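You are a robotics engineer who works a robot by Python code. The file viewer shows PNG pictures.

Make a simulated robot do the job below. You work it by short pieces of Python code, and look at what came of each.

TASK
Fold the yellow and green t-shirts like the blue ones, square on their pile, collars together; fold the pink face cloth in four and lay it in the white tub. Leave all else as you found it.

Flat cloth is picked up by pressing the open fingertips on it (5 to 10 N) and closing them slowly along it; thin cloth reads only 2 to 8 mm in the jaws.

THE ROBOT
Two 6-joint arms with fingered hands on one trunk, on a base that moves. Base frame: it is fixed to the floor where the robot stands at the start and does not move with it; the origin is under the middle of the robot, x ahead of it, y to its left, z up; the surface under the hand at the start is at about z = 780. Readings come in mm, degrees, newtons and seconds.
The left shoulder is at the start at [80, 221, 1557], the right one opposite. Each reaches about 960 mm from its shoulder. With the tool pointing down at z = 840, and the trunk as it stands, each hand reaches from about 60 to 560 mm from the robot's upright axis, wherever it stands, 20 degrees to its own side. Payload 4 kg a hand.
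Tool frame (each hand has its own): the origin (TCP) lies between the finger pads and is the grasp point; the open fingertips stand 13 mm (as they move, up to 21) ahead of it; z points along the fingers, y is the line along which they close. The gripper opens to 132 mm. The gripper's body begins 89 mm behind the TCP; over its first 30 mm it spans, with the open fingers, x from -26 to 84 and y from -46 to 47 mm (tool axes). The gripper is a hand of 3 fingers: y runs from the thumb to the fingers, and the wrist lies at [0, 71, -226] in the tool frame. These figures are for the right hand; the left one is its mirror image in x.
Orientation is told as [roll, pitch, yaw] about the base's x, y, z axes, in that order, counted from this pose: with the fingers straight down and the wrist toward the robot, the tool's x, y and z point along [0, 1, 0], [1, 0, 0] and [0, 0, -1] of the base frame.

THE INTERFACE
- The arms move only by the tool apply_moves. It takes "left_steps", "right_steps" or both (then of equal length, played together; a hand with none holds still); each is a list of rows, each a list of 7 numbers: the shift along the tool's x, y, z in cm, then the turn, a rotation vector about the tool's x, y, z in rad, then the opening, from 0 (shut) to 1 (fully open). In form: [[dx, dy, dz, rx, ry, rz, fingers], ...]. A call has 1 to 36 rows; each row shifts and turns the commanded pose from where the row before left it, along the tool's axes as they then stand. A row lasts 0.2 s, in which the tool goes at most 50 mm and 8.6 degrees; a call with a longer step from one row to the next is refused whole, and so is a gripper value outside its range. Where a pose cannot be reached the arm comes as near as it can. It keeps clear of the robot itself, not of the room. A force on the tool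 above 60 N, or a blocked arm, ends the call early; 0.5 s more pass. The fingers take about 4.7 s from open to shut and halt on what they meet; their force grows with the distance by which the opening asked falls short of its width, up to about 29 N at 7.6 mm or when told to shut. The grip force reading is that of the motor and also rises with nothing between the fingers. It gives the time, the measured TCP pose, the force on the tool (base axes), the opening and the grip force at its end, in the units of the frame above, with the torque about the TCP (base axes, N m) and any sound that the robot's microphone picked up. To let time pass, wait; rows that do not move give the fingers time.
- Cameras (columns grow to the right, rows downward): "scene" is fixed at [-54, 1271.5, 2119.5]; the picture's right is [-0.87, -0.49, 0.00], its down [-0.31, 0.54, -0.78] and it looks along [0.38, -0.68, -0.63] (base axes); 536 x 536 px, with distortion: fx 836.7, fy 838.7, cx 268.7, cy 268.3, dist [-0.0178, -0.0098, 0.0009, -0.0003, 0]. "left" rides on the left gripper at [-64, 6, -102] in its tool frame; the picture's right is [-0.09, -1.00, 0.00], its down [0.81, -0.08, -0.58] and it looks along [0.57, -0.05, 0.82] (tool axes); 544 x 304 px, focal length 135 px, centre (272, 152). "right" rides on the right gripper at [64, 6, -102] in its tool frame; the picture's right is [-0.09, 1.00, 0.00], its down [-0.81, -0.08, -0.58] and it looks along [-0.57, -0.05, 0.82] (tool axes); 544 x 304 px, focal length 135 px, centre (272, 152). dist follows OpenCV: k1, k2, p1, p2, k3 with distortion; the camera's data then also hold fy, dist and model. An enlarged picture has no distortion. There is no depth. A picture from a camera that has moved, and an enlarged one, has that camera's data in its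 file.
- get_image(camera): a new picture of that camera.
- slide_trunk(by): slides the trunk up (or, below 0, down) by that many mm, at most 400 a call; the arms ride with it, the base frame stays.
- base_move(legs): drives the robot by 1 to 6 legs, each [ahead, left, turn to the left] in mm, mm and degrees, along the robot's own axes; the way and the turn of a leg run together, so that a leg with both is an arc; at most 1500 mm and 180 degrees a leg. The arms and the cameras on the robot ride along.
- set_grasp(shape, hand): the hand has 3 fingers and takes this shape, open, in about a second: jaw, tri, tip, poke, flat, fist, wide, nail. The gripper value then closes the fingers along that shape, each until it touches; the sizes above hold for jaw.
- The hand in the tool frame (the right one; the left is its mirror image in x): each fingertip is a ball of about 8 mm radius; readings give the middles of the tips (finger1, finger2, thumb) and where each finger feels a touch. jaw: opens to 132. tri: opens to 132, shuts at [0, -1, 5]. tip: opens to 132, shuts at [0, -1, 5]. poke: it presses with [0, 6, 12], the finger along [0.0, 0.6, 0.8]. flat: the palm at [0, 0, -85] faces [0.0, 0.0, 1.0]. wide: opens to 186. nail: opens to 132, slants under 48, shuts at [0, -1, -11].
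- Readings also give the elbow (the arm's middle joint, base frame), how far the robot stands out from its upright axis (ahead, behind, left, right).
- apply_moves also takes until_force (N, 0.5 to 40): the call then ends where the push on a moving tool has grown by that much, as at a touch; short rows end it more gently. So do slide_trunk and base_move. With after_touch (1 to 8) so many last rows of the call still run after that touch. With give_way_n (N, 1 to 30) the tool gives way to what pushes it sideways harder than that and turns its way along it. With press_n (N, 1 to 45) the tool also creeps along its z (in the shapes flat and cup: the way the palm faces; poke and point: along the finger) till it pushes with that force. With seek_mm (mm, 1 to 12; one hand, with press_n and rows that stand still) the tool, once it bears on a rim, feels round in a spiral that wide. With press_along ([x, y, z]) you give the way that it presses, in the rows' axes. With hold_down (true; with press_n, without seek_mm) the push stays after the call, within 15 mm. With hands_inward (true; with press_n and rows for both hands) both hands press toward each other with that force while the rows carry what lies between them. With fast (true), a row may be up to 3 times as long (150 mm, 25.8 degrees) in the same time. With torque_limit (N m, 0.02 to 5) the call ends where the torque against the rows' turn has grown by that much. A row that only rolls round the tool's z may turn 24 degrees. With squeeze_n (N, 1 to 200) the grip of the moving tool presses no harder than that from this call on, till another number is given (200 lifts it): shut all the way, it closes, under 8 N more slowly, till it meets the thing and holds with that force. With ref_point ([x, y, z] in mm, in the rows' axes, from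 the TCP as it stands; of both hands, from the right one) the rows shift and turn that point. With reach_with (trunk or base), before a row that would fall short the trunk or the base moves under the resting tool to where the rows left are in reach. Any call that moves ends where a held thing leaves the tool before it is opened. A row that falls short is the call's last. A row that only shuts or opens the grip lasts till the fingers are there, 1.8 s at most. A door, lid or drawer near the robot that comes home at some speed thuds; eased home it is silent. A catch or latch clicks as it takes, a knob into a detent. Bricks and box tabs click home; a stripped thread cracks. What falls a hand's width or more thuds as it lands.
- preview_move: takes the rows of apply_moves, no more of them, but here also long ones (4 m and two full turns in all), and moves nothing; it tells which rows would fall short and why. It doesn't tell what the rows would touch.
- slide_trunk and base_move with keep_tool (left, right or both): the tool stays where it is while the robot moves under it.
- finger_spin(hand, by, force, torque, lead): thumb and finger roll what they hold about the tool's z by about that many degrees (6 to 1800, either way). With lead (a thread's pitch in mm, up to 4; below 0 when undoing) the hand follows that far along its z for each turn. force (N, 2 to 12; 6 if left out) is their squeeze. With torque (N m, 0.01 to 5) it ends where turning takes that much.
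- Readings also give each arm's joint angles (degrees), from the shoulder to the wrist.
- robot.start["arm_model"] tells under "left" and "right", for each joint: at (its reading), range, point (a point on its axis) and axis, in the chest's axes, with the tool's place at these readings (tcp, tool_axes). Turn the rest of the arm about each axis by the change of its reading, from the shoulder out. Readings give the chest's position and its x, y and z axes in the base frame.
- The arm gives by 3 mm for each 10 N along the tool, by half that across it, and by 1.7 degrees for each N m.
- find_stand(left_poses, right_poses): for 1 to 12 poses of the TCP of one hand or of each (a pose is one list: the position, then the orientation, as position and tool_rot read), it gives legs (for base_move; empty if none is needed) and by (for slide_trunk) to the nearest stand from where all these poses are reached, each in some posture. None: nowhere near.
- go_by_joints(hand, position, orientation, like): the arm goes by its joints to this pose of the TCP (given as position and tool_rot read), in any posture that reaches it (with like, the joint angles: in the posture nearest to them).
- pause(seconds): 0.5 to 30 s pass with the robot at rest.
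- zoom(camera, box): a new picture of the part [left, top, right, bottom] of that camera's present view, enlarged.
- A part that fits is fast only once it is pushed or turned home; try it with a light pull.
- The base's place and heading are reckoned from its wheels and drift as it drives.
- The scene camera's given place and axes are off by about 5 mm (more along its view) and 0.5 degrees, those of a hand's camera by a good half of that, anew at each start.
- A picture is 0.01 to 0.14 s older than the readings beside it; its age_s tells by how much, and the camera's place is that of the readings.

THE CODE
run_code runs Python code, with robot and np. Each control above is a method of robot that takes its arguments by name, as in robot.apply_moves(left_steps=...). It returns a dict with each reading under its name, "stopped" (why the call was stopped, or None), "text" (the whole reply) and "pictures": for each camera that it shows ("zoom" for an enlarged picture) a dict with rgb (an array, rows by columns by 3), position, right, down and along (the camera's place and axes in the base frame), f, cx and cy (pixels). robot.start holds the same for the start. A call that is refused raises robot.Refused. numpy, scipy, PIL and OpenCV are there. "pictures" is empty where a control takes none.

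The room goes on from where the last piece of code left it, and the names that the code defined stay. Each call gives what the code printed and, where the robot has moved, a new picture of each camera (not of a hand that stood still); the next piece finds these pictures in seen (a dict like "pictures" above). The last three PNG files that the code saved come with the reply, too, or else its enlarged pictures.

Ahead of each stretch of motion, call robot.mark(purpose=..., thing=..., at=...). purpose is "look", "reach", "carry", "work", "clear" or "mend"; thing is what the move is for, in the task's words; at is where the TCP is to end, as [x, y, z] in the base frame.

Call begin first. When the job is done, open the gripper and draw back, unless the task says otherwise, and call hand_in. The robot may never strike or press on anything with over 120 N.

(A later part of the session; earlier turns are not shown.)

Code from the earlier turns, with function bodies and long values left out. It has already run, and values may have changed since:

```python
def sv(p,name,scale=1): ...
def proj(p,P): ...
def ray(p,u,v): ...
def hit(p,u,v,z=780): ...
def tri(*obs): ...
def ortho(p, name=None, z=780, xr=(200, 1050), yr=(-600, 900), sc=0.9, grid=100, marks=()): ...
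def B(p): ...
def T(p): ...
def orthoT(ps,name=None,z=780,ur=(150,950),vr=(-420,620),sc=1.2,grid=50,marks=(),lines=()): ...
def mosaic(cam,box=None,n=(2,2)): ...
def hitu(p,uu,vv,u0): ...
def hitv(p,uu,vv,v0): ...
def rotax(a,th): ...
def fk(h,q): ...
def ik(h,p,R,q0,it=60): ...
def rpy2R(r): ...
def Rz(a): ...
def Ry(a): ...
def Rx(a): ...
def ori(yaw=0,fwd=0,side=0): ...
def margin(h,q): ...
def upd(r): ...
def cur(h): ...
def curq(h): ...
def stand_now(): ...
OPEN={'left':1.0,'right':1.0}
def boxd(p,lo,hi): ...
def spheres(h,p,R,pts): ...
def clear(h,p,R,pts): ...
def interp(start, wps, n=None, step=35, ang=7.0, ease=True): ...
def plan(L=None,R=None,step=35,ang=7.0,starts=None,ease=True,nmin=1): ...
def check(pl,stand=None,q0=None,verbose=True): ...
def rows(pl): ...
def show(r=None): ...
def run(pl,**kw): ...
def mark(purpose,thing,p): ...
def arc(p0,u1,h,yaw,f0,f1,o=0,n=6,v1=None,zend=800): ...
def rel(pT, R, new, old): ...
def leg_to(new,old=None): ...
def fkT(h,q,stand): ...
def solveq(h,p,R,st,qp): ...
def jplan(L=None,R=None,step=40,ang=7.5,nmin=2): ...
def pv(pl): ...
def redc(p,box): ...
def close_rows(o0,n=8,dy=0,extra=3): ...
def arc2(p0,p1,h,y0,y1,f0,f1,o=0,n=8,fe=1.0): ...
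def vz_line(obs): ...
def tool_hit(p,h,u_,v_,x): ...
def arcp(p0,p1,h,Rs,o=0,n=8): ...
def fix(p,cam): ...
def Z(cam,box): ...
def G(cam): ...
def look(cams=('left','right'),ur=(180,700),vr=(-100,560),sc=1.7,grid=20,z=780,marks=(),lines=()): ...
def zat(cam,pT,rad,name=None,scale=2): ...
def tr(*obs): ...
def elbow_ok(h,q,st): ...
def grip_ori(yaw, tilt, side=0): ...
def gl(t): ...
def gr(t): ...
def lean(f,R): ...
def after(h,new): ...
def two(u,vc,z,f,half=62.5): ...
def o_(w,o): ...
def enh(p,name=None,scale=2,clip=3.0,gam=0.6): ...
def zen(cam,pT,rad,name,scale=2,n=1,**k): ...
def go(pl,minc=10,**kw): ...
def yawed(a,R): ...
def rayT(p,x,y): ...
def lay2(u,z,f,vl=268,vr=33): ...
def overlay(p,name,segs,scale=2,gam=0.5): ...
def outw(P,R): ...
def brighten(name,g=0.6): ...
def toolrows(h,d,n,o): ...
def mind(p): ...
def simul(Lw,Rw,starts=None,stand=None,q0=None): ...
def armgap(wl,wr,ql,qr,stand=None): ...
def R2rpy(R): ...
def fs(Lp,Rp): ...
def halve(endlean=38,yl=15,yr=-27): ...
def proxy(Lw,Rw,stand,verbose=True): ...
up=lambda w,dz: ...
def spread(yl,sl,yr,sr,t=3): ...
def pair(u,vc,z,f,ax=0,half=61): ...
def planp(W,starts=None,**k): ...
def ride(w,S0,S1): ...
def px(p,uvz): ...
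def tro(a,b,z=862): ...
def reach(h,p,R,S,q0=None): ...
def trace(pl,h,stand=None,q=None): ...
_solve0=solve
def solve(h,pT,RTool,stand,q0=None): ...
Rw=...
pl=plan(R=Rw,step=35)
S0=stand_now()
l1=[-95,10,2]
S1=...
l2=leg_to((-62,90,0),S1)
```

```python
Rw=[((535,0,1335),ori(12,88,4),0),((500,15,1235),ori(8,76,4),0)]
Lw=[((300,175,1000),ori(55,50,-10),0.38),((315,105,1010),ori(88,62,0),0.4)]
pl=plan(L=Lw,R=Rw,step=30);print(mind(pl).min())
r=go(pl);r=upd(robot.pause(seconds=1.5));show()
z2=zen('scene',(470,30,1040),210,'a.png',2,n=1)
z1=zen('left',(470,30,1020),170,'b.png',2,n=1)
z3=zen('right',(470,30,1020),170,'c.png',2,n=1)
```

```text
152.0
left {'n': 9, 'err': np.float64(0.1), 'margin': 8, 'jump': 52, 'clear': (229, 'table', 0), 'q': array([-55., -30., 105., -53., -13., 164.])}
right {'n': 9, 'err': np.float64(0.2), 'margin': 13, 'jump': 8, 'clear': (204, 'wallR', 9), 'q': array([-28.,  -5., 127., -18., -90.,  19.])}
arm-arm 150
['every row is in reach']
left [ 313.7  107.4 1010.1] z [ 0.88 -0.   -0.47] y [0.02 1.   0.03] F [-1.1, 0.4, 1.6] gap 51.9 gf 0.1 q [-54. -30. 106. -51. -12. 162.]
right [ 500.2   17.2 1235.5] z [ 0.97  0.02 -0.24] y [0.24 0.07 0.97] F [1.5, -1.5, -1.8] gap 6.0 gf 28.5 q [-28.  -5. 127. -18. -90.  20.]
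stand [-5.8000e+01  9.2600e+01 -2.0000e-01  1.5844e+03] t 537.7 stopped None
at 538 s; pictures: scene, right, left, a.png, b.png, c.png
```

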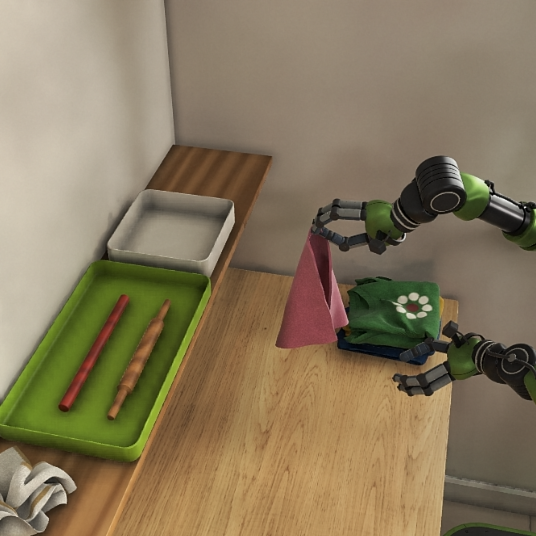

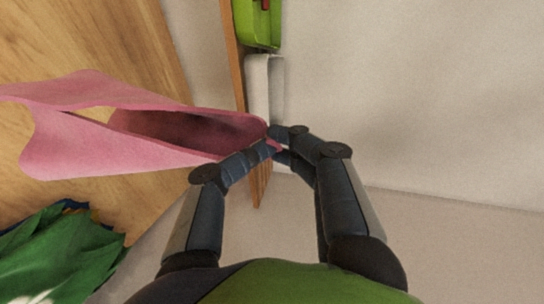

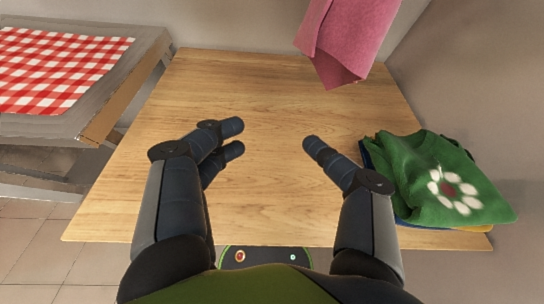

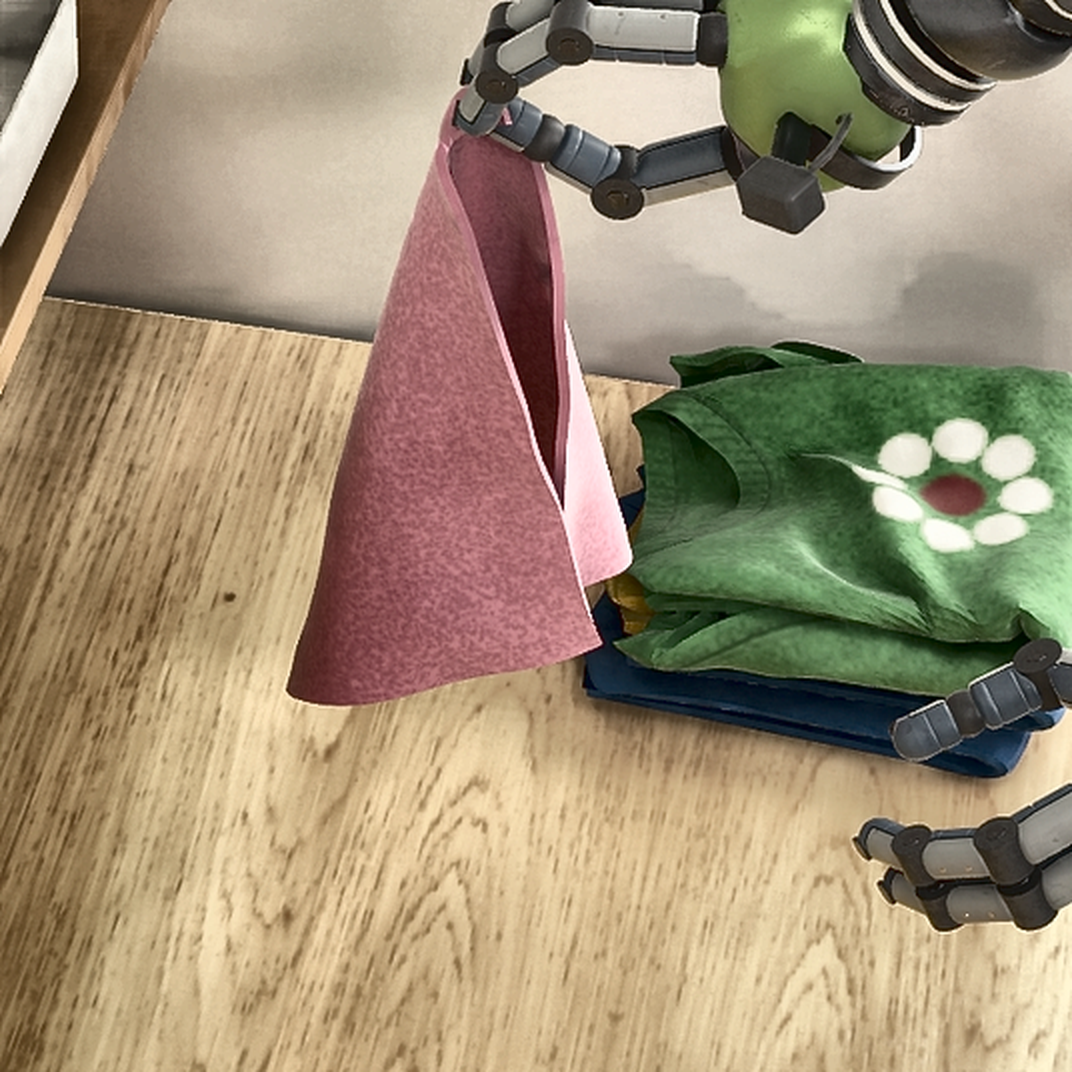

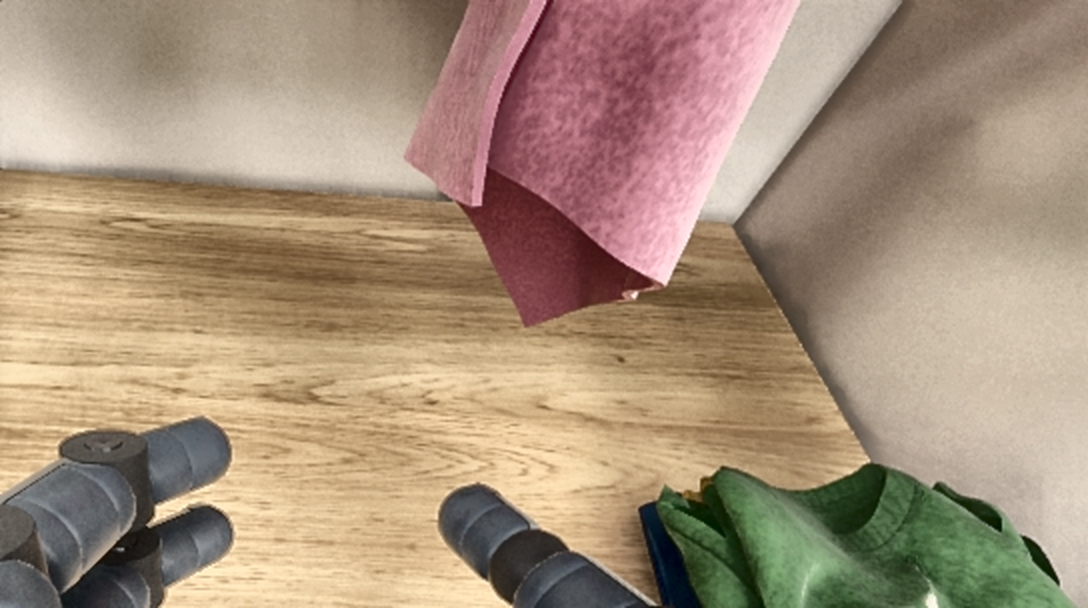

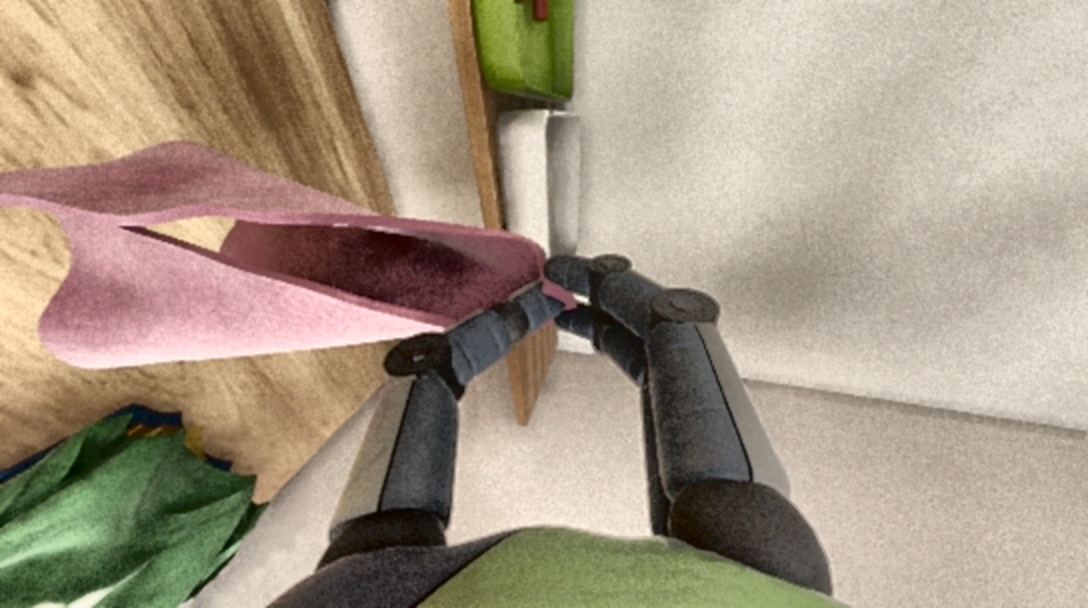

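```python
print('B');PB=tr((z1,475,206),(z2,601,644))
print('fold L');tr((z1,404,159),(z2,288,692))
print('fold R');tr((z1,666,286),(z2,630,566),(z3,55,355))
z1b=zen('left',PB+[20,0,20],70,'b.png',2,n=2)
z3b=zen('right',PB+[20,0,20],70,'c.png',2,n=2)
z2b=zen('scene',PB+[30,0,20],90,'a.png',2,n=2)
```

```text
B
[ 439.   61. 1019.] [0.7 0.7]
fold L
[560.  72. 977.] [0.4 0.4]
fold R
[437. -15. 996.] [7.5 2.4 5.4]
at 538 s; pictures: b.png, c.png, a.png
```

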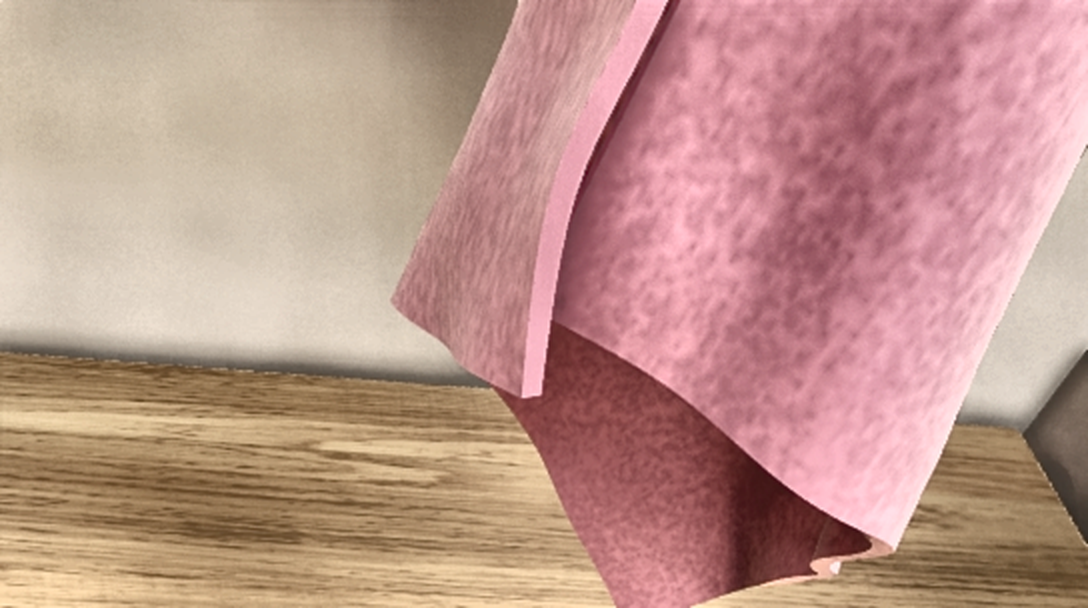

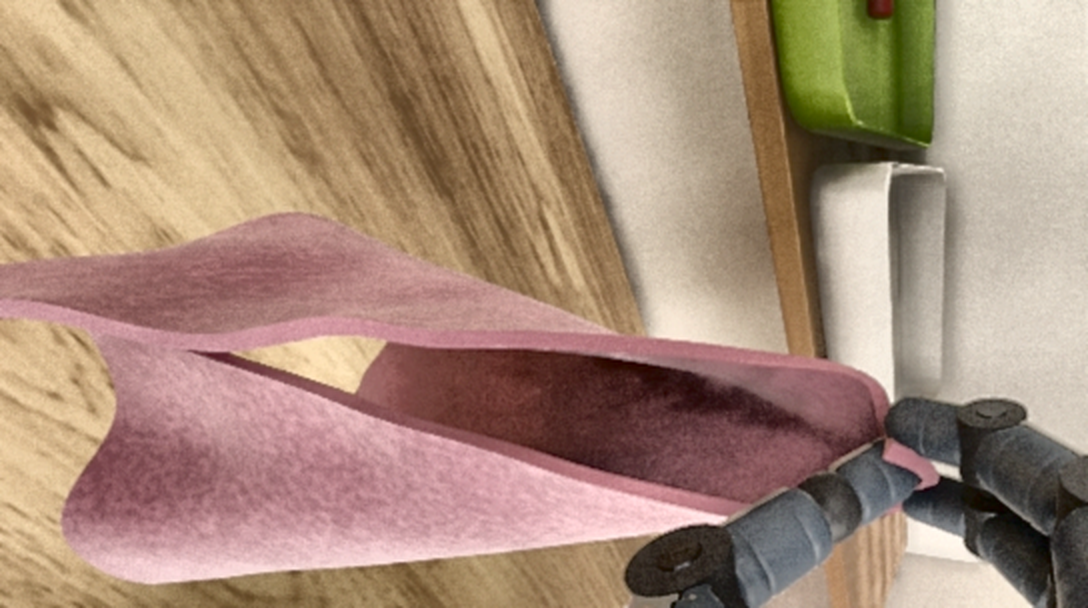

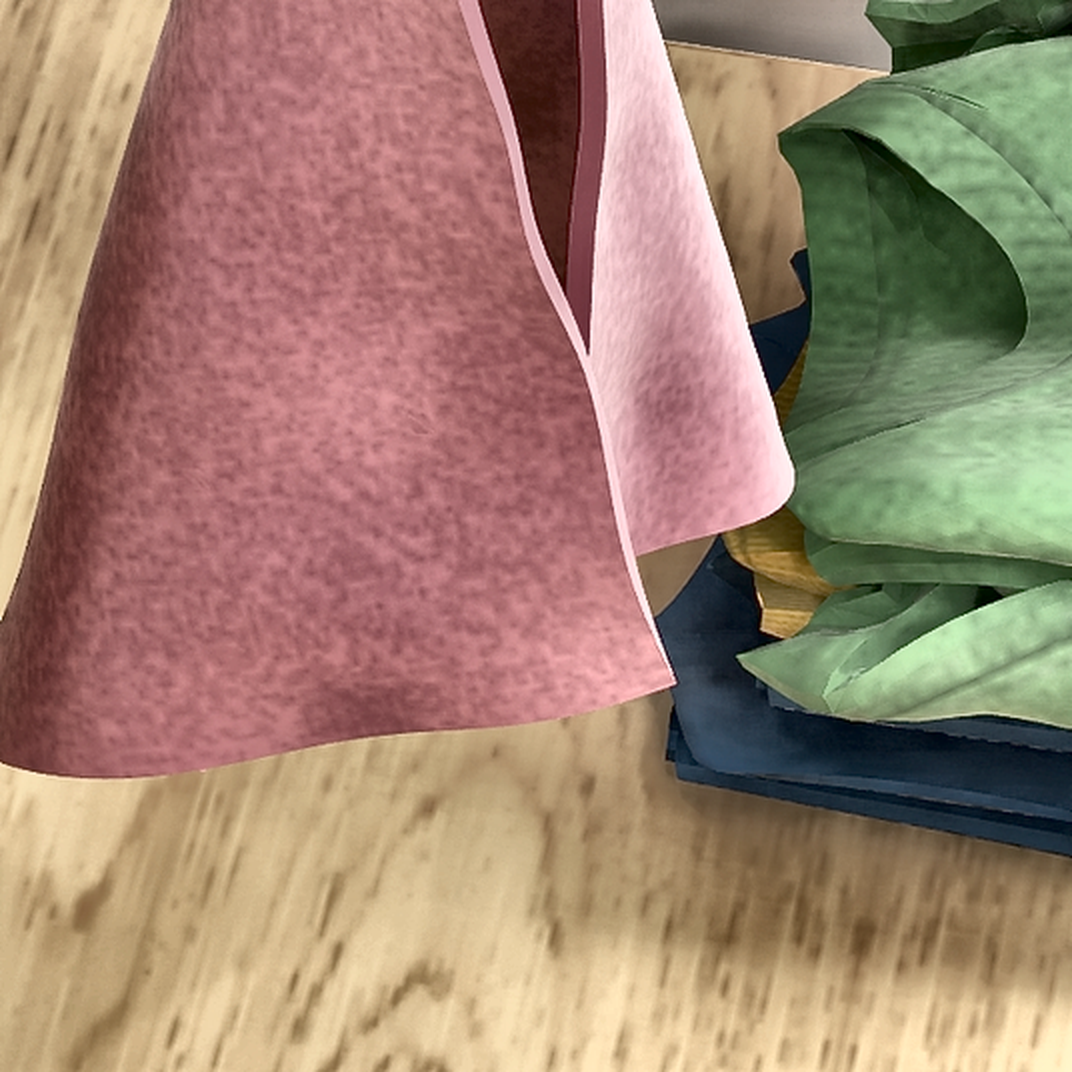

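```python
mark('reach','pink face cloth',(462,61,1031))
RB=ori(88,68,0)
Lw=[((385,68,1050),RB,0.32),((425,62,1044),RB,0.3),((462,62,1031),RB,0.3)]
pl=plan(L=Lw,step=25);trace(pl,'left')
r=go(pl);show()
z1b=zen('left',PB+[20,0,10],70,'b.png',2,n=1)
z2b=zen('scene',PB+[20,0,20],90,'a.png',2,n=1)
```

```text
[ 314.  107. 1010.] 0.0 [-55. -30. 106. -54. -13. 165.] 230 table
[ 322.  100. 1020.] 0.0 [-55. -29. 106. -50. -14. 160.] 239 table
[ 340.   87. 1035.] 0.0 [-53. -27. 107. -43. -14. 151.] 253 table
[ 359.   77. 1045.] 0.0 [-51. -25. 106. -37. -14. 144.] 262 table
[ 380.   69. 1050.] 0.0 [-49. -22. 104. -31. -12. 136.] 265 table
[ 403.   64. 1048.] 0.0 [-46. -19. 101. -18. -11. 122.] 263 table
[ 428.   62. 1043.] 0.1 [-42. -16.  98.  -0. -10. 104.] 258 table
[ 451.   62. 1036.] 0.0 [-39. -13.  95.  18. -10.  85.] 246 shelf
[ 462.   62. 1031.] 0.0 [-38. -12.  92.  26. -10.  76.] 236 shelf
left {'n': 8, 'err': np.float64(0.1), 'margin': 7, 'jump': 19, 'clear': (230, 'table', 0), 'q': array([-38., -12.,  92.,  26., -10.,  76.])}
['every row is in reach']
left [ 462.5   61.9 1031.2] z [ 0.93  0.   -0.38] y [0.01 1.   0.03] F [-1.4, 0.7, 1.9] gap 39.6 gf 0.2 q [-37. -12.  93.  28. -10.  74.]
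right [ 500.2   16.7 1235.5] z [ 0.97  0.02 -0.24] y [0.24 0.07 0.97] F [1.6, -1.0, -1.5] gap 6.0 gf 28.7 q [-28.  -5. 127. -18. -90.  20.]
stand [-5.8000e+01  9.2600e+01 -2.0000e-01  1.5844e+03] t 540.7 stopped None
at 541 s; pictures: scene, left, b.png, a.png
```

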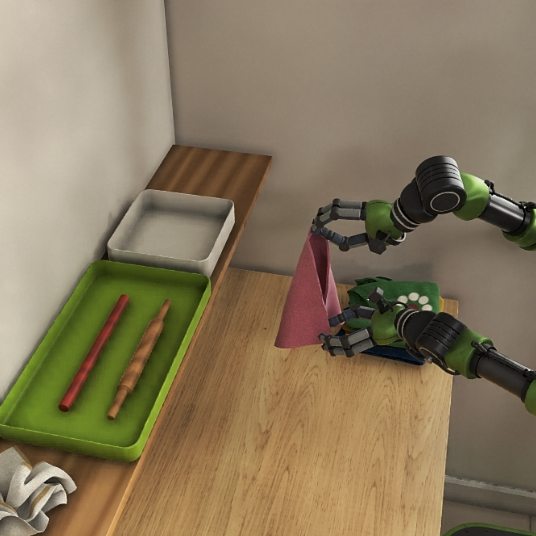

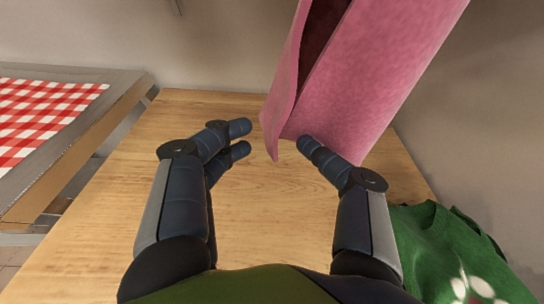

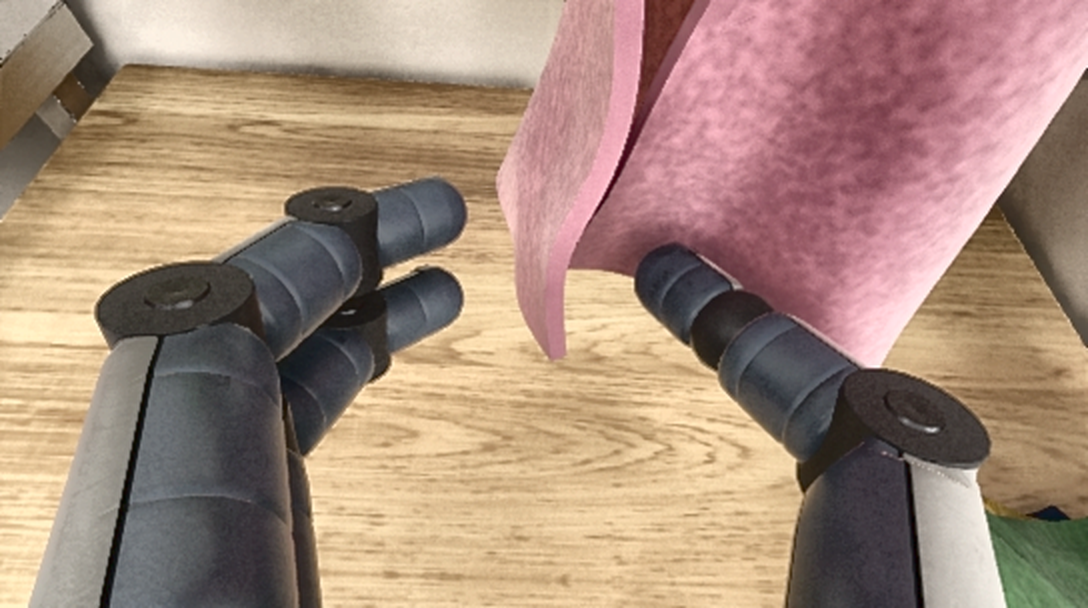

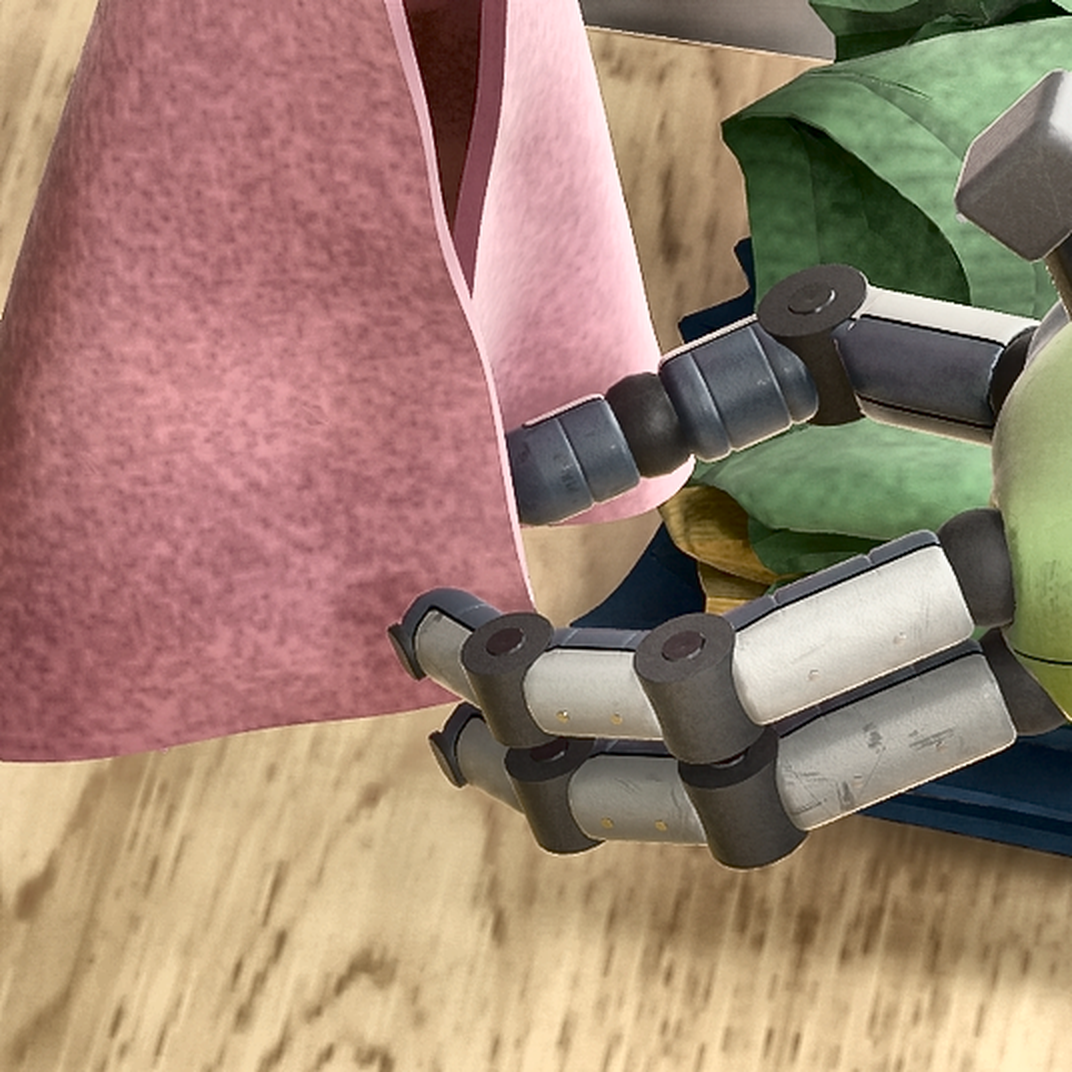

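```python
L=[[0,0,0.05,0,0,0,float(0.3*(1-(i+1)/6))] for i in range(6)]+[[0,0,0,0,0,0,0]]*3
r=upd(robot.apply_moves(left_steps=L));OPEN['left']=0;show()
z1b=zen('left',PB+[25,0,10],60,'b.png',2,n=1)
z2b=zen('scene',PB+[20,0,20],90,'a.png',2,n=1)
```

```text
left [ 465.1   61.4 1029.9] z [ 0.93  0.   -0.38] y [0.01 1.   0.03] F [-1.3, 0.4, 1.9] gap 6.6 gf 29.1 q [-37. -11.  92.  30. -10.  72.]
right [ 500.2   16.7 1235.4] z [ 0.97  0.02 -0.24] y [0.24 0.07 0.97] F [1.3, -1.2, -1.7] gap 6.0 gf 29.3 q [-28.  -5. 127. -18. -90.  20.]
stand [-5.8000e+01  9.2600e+01 -2.0000e-01  1.5844e+03] t 545.6 stopped None
at 546 s; pictures: scene, left, b.png, a.png
```

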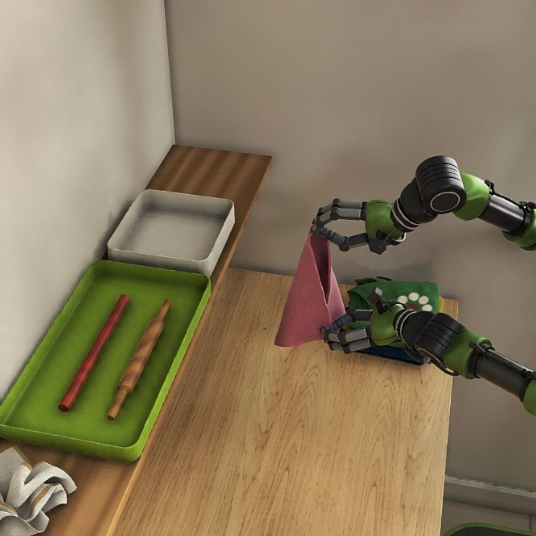

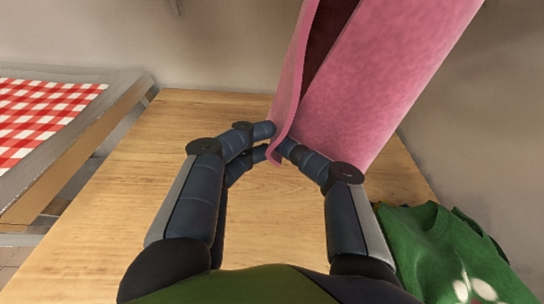

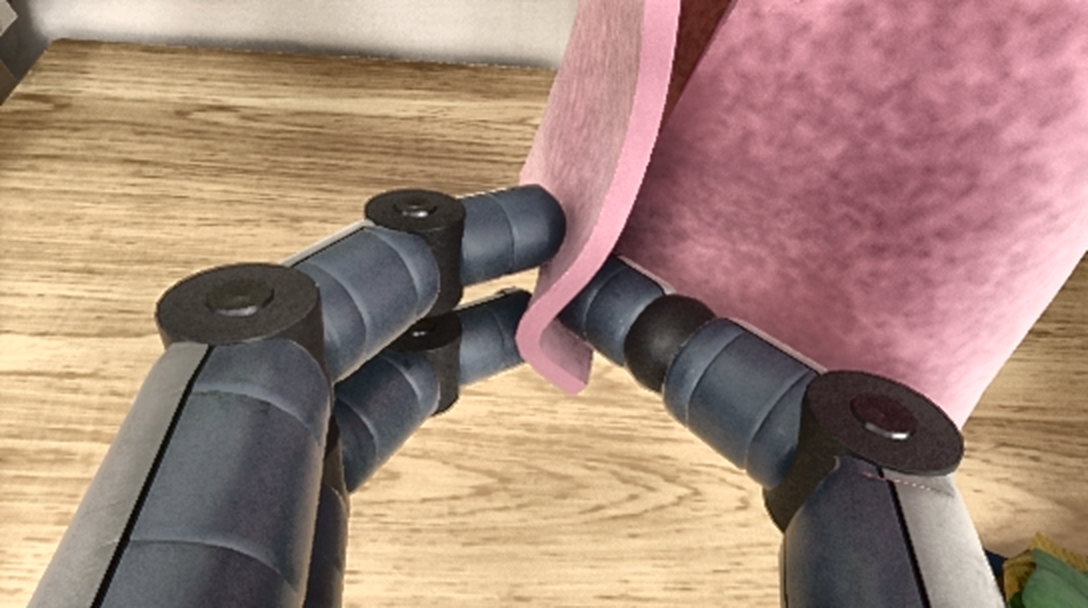

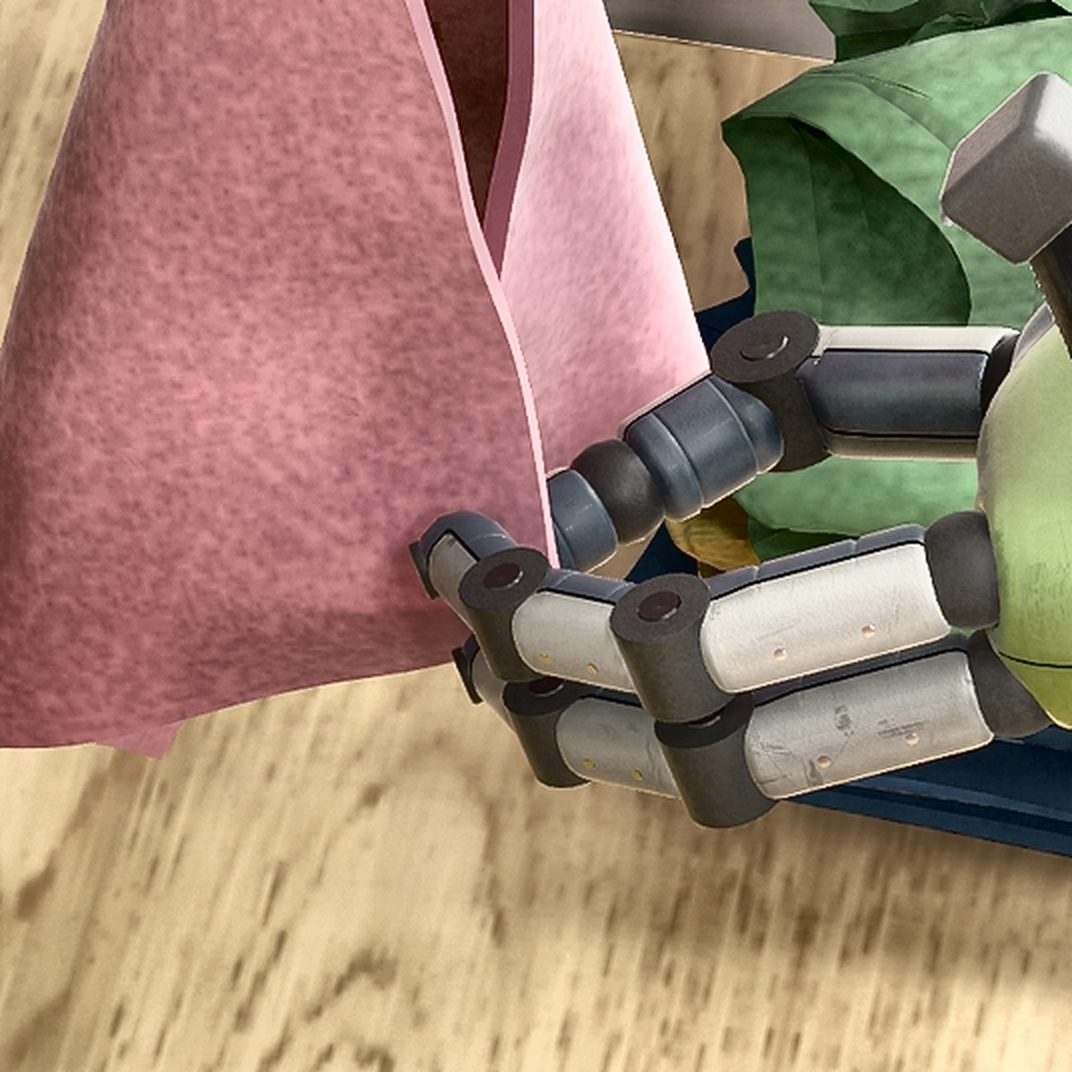

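```python
def hl(f,yaw=0,side=-10): return lean(f,grip_ori(yaw,0,side))
def hr(f,yaw=0,side=22): return lean(f,grip_ori(yaw,0,side))
def arcpair(c,ang,half,du=0):
    d=np.array([du,np.sin(np.radians(ang))*half,-np.cos(np.radians(ang))*half]);c=np.array(c,float);return c+d,c-d
Lw=[];Rw=[]
for c,ang,du,RL,RR in (((450,60,1120),38,-10,ori(60,62,-4),hr(70,4,10)),((385,85,1090),66,-4,ori(28,56,-8),hr(62,0,18)),((300,100,1062),90,0,hl(50),hr(52))):
    a,b=arcpair(c,ang,105,du);Lw.append((a,RL,0));Rw.append((b,RR,0))
pl=plan(L=Lw,R=Rw,step=28);trace(pl,'left');print();trace(pl,'right');check(pl);pv(pl)
print(np.round(np.linalg.norm(pl['left'][0]-pl['right'][0],axis=1)),mind(pl).min())
```

```text
[ 465.   61. 1030.] 0.1 [-37. -11.  92.  28. -10.  74.] 233 shelf
[ 463.   71. 1031.] 0.0 [-36. -12.  94.  30. -15.  69.] 234 shelf
[ 457.   89. 1033.] 0.0 [-32. -14.  98.  31. -23.  63.] 239 shelf
[ 450.  106. 1035.] 0.0 [-29. -16. 102.  30. -32.  59.] 245 shelf
[ 441.  122. 1037.] 0.0 [-27. -18. 106.  28. -40.  56.] 252 shelf
[ 431.  138. 1039.] 0.0 [-24. -19. 109.  27. -47.  51.] 260 table
[ 418.  153. 1041.] 0.0 [-22. -21. 112.  25. -54.  46.] 264 table
[ 403.  167. 1044.] 0.0 [-20. -23. 116.  23. -60.  42.] 267 table
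[ 387.  178. 1046.] 0.0 [-20. -25. 119.  20. -66.  39.] 271 table
[ 372.  185. 1049.] 0.0 [-19. -26. 121.  17. -71.  34.] 274 table
[ 357.  192. 1052.] 0.0 [-19. -28. 123.  15. -75.  30.] 278 table
[ 341.  198. 1054.] 0.0 [-19. -30. 126.  12. -78.  25.] 282 table
[ 325.  202. 1057.] 0.0 [-20. -31. 128.   9. -81.  21.] 286 table
[ 308.  205. 1060.] 0.0 [-22. -33. 130.   5. -84.  18.] 290 table
[ 300.  205. 1062.] 0.0 [-24. -34. 131.   3. -86.  17.] 292 table

[ 500.   17. 1235.] 0.0 [-28.  -5. 127. -18. -90.  20.] 205 wallR
[ 496.   13. 1232.] 0.0 [-27.  -6. 128. -16. -90.  18.] 202 wallR
[ 486.    6. 1225.] 0.0 [-24.  -8. 130. -12. -90.  15.] 196 wallR
[ 474.   -0. 1215.] 0.0 [-22. -10. 131.  -9. -90.  11.] 191 wallR
[ 462.   -4. 1204.] 0.0 [-20. -13. 132.  -5. -89.   8.] 188 wallR
[ 448.   -7. 1191.] 0.0 [-18. -15. 133.  -2. -89.   6.] 184 wallR
[ 431.   -9. 1175.] 0.0 [-17. -18. 133.   1. -88.   5.] 181 wallR
[ 414.  -10. 1157.] 0.0 [-15. -21. 133.   5. -87.   3.] 178 wallR
[ 396.  -11. 1139.] 0.0 [-14. -23. 132.   8. -85.   1.] 176 wallR
[ 379.  -11. 1124.] 0.0 [-13. -26. 132.  10. -85.  -1.] 175 wallR
[ 362.  -10. 1109.] 0.0 [-13. -28. 131.  11. -84.  -1.] 172 wallR
[ 344.  -10. 1095.] 0.0 [-13. -30. 131.  12. -83.  -2.] 169 wallR
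[ 327.   -8. 1081.] 0.0 [-13. -32. 130.  13. -83.  -2.] 165 wallR
[ 309.   -6. 1068.] 0.0 [-14. -34. 130.  14. -82.  -2.] 161 wallR
[ 300.   -5. 1062.] 0.1 [-14. -35. 130.  14. -82.  -2.] 159 wallR
left {'n': 14, 'err': np.float64(0.1), 'margin': 16, 'jump': 9, 'clear': (233, 'shelf', 0), 'q': array([-24., -34., 131.,   3., -86.,  17.])}
right {'n': 14, 'err': np.float64(0.1), 'margin': 14, 'jump': 4, 'clear': (159, 'wallR', 14), 'q': array([-14., -35., 130.,  14., -82.,  -2.])}
arm-arm 77
['every row is in reach']
[213. 212. 211. 211. 211. 210. 210. 210. 210. 210. 210. 211. 212. 211.
 210.] 65.0
at 546 s; pictures: scene
```

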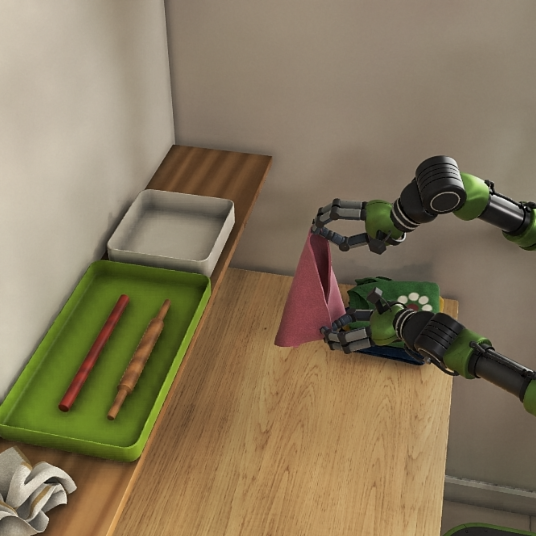

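```python
mark('work','pink face cloth',(300,205,1062))
r=go(pl);r=upd(robot.pause(seconds=0.8));show()
z2=zen('scene',(300,100,950),180,'a.png',2,n=1)
z1=zen('left',(310,100,950),170,'b.png',2,n=1)
z3=zen('right',(310,100,950),170,'c.png',2,n=1)
```

```text
left {'n': 14, 'err': np.float64(0.1), 'margin': 16, 'jump': 9, 'clear': (233, 'shelf', 0), 'q': array([-24., -34., 131.,   3., -86.,  17.])}
right {'n': 14, 'err': np.float64(0.1), 'margin': 14, 'jump': 4, 'clear': (159, 'wallR', 14), 'q': array([-14., -35., 130.,  14., -82.,  -2.])}
arm-arm 77
['every row is in reach']
left [ 300.   204.6 1061.4] z [ 0.76 -0.17 -0.63] y [0.64 0.01 0.77] F [-0.3, 0.3, 0.6] gap 6.3 gf 28.9 q [-23. -33. 131.   3. -86.  17.]
right [ 299.3   -4.7 1062.7] z [ 0.73  0.37 -0.57] y [0.62 0.   0.79] F [1.6, -1.7, -1.1] gap 6.0 gf 28.2 q [-15. -34. 130.  14. -82.  -2.]
stand [-5.8000e+01  9.2600e+01 -2.0000e-01  1.5844e+03] t 550.8 stopped None
at 552 s; pictures: scene, right, left, a.png, b.png, c.png
```

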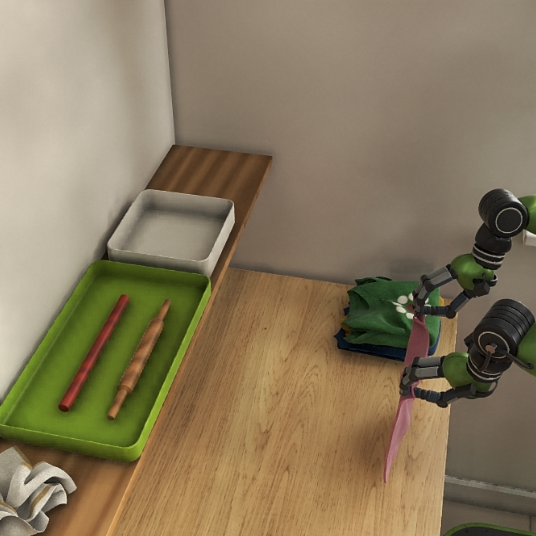

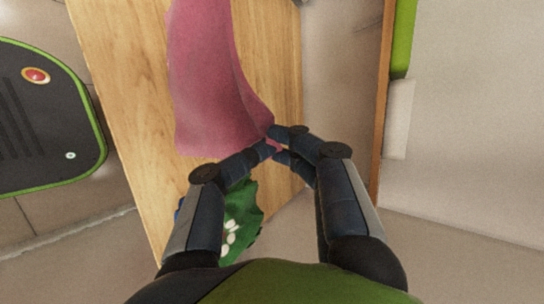

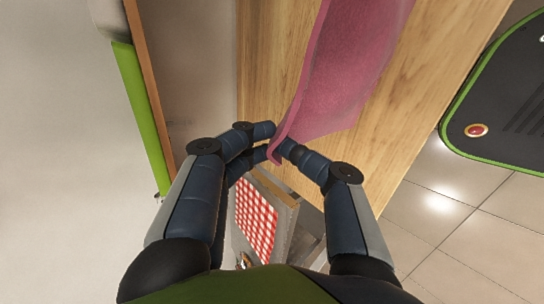

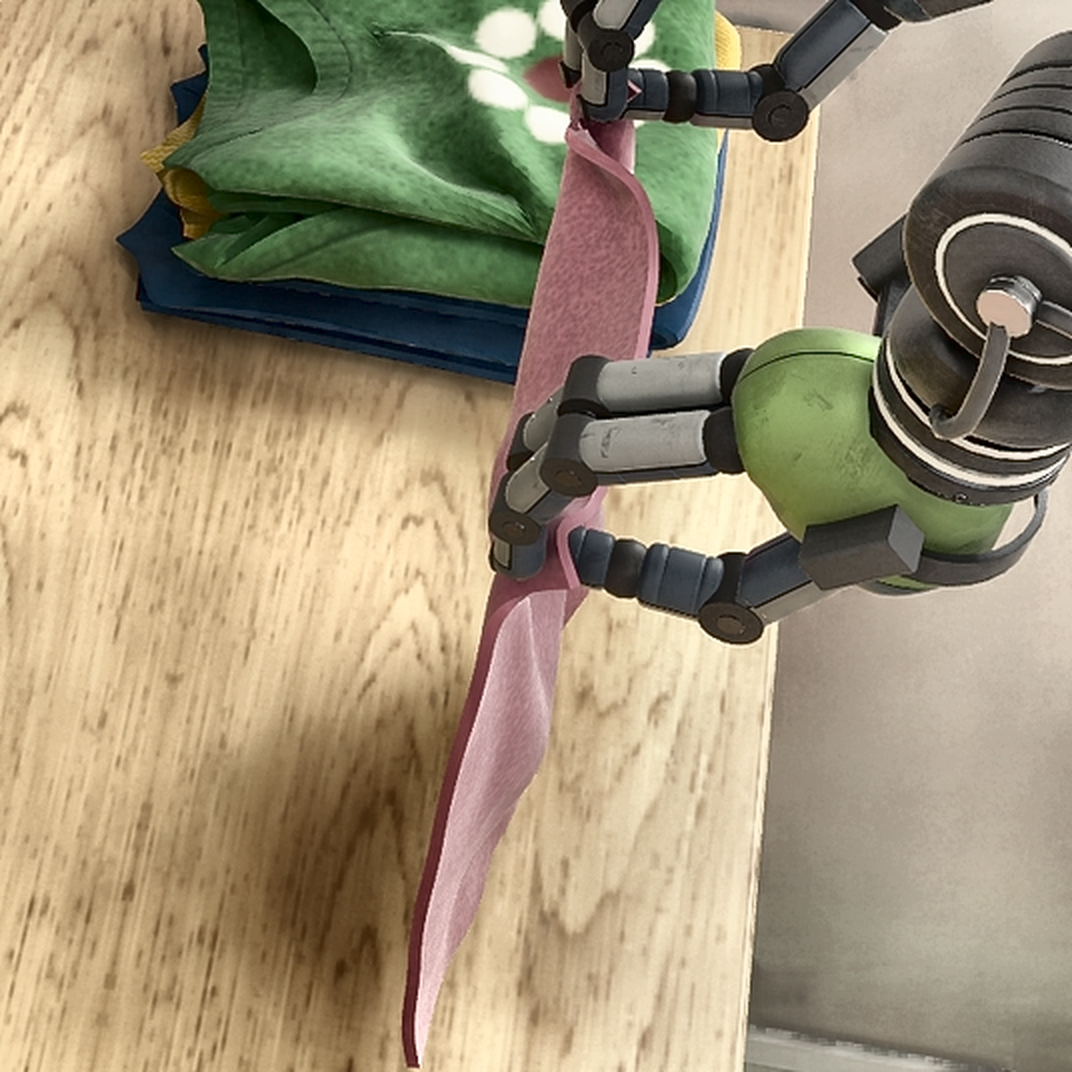

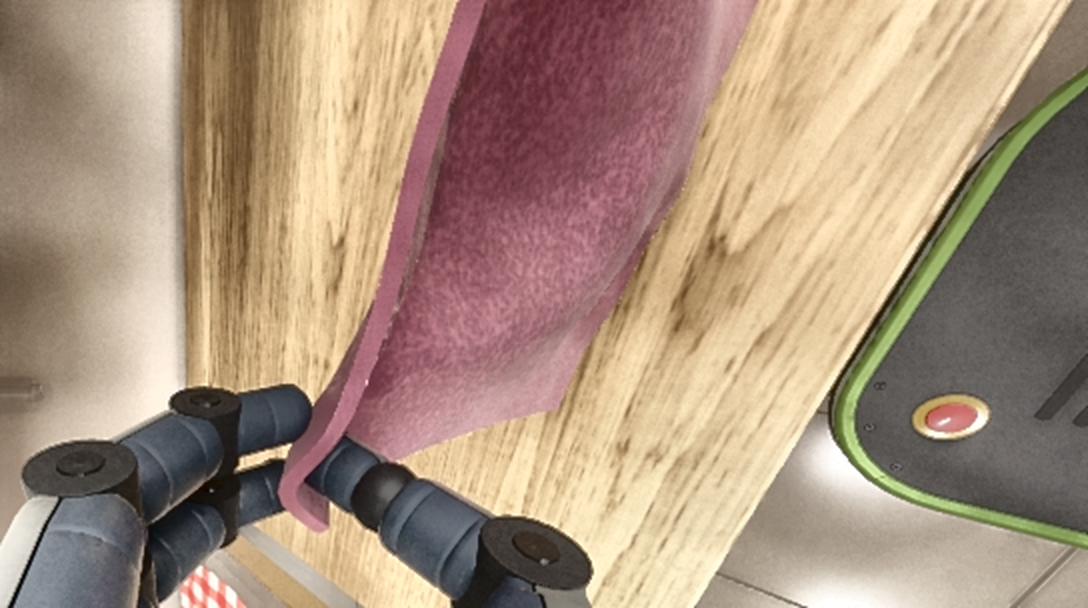

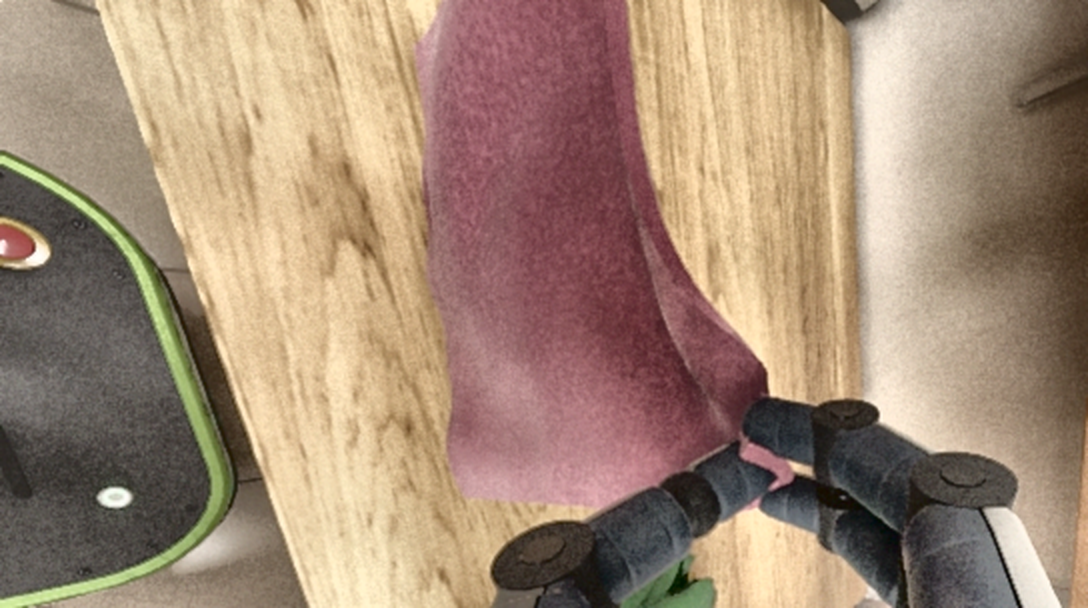

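```python
print('C');PC=tr((z1,557,410),(z2,415,1065),(z3,418,45))
gl_=G('left');gr_=G('right')
for z in (815,825,835): print('D at z',z,np.round(T(hit(z3,465/2,497/2,z))))
print('B tip');tr((z1,325,528),(z2,578,590))
print('A tip');tr((z3,792,478),(z2,640,88))
```

```text
C
[317. 219. 816.] [1.9 2.3 3.7]
D at z 815 [291. -37. 815.]
D at z 825 [288. -35. 825.]
D at z 835 [286. -33. 835.]
B tip
[ 288.  221. 1057.] [1.8 1.8]
A tip
[ 2.890e+02 -1.000e+00  1.075e+03] [6.1 6.1]
at 552 s; pictures: none, as the robot has not moved
```

```python
def cp(u,z,f,vl=206,vr=-20,du=0,sl=-10,sr=22): return ((u+du,vl,z),hl(f,0,sl),0),((u-du,vr,z),hr(f,0,sr),0)
W=[cp(286,1036,48,du=-4,vr=-16),cp(303,1016,46,du=-3),cp(348,980,42),cp(400,932,38),cp(436,897,36)]
pl=planp(W,step=22)
r=go(pl);show()
o=look(('left','right','scene'),ur=(220,520),vr=(-80,270),sc=2.5,z=784)
```

```text
left {'n': 12, 'err': np.float64(0.1), 'margin': 16, 'jump': 6, 'clear': (137, 'table', 12), 'q': array([-11.,  -4.,  85.,   8., -84.,   4.])}
right {'n': 12, 'err': np.float64(0.0), 'margin': 17, 'jump': 6, 'clear': (98, 'pile', 12), 'q': array([ -4.,  -3.,  82.,  17., -85., -12.])}
arm-arm 97
['every row is in reach']
left [436.2 205.7 897.2] z [ 0.58 -0.17 -0.8 ] y [ 0.81 -0.    0.59] F [-0.4, -1.2, 0.3] gap 6.3 gf 29.0 q [-11.  -3.  85.   8. -84.   4.]
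right [436.  -19.5 896.1] z [ 0.55  0.37 -0.75] y [ 0.81 -0.    0.59] F [1.8, 0.2, -1.7] gap 5.7 gf 29.1 q [ -4.  -2.  82.  17. -84. -12.]
stand [-5.8000e+01  9.2600e+01 -2.0000e-01  1.5844e+03] t 554.8 stopped None
at 555 s; pictures: scene, right, left, a.png, b.png, c.png
```

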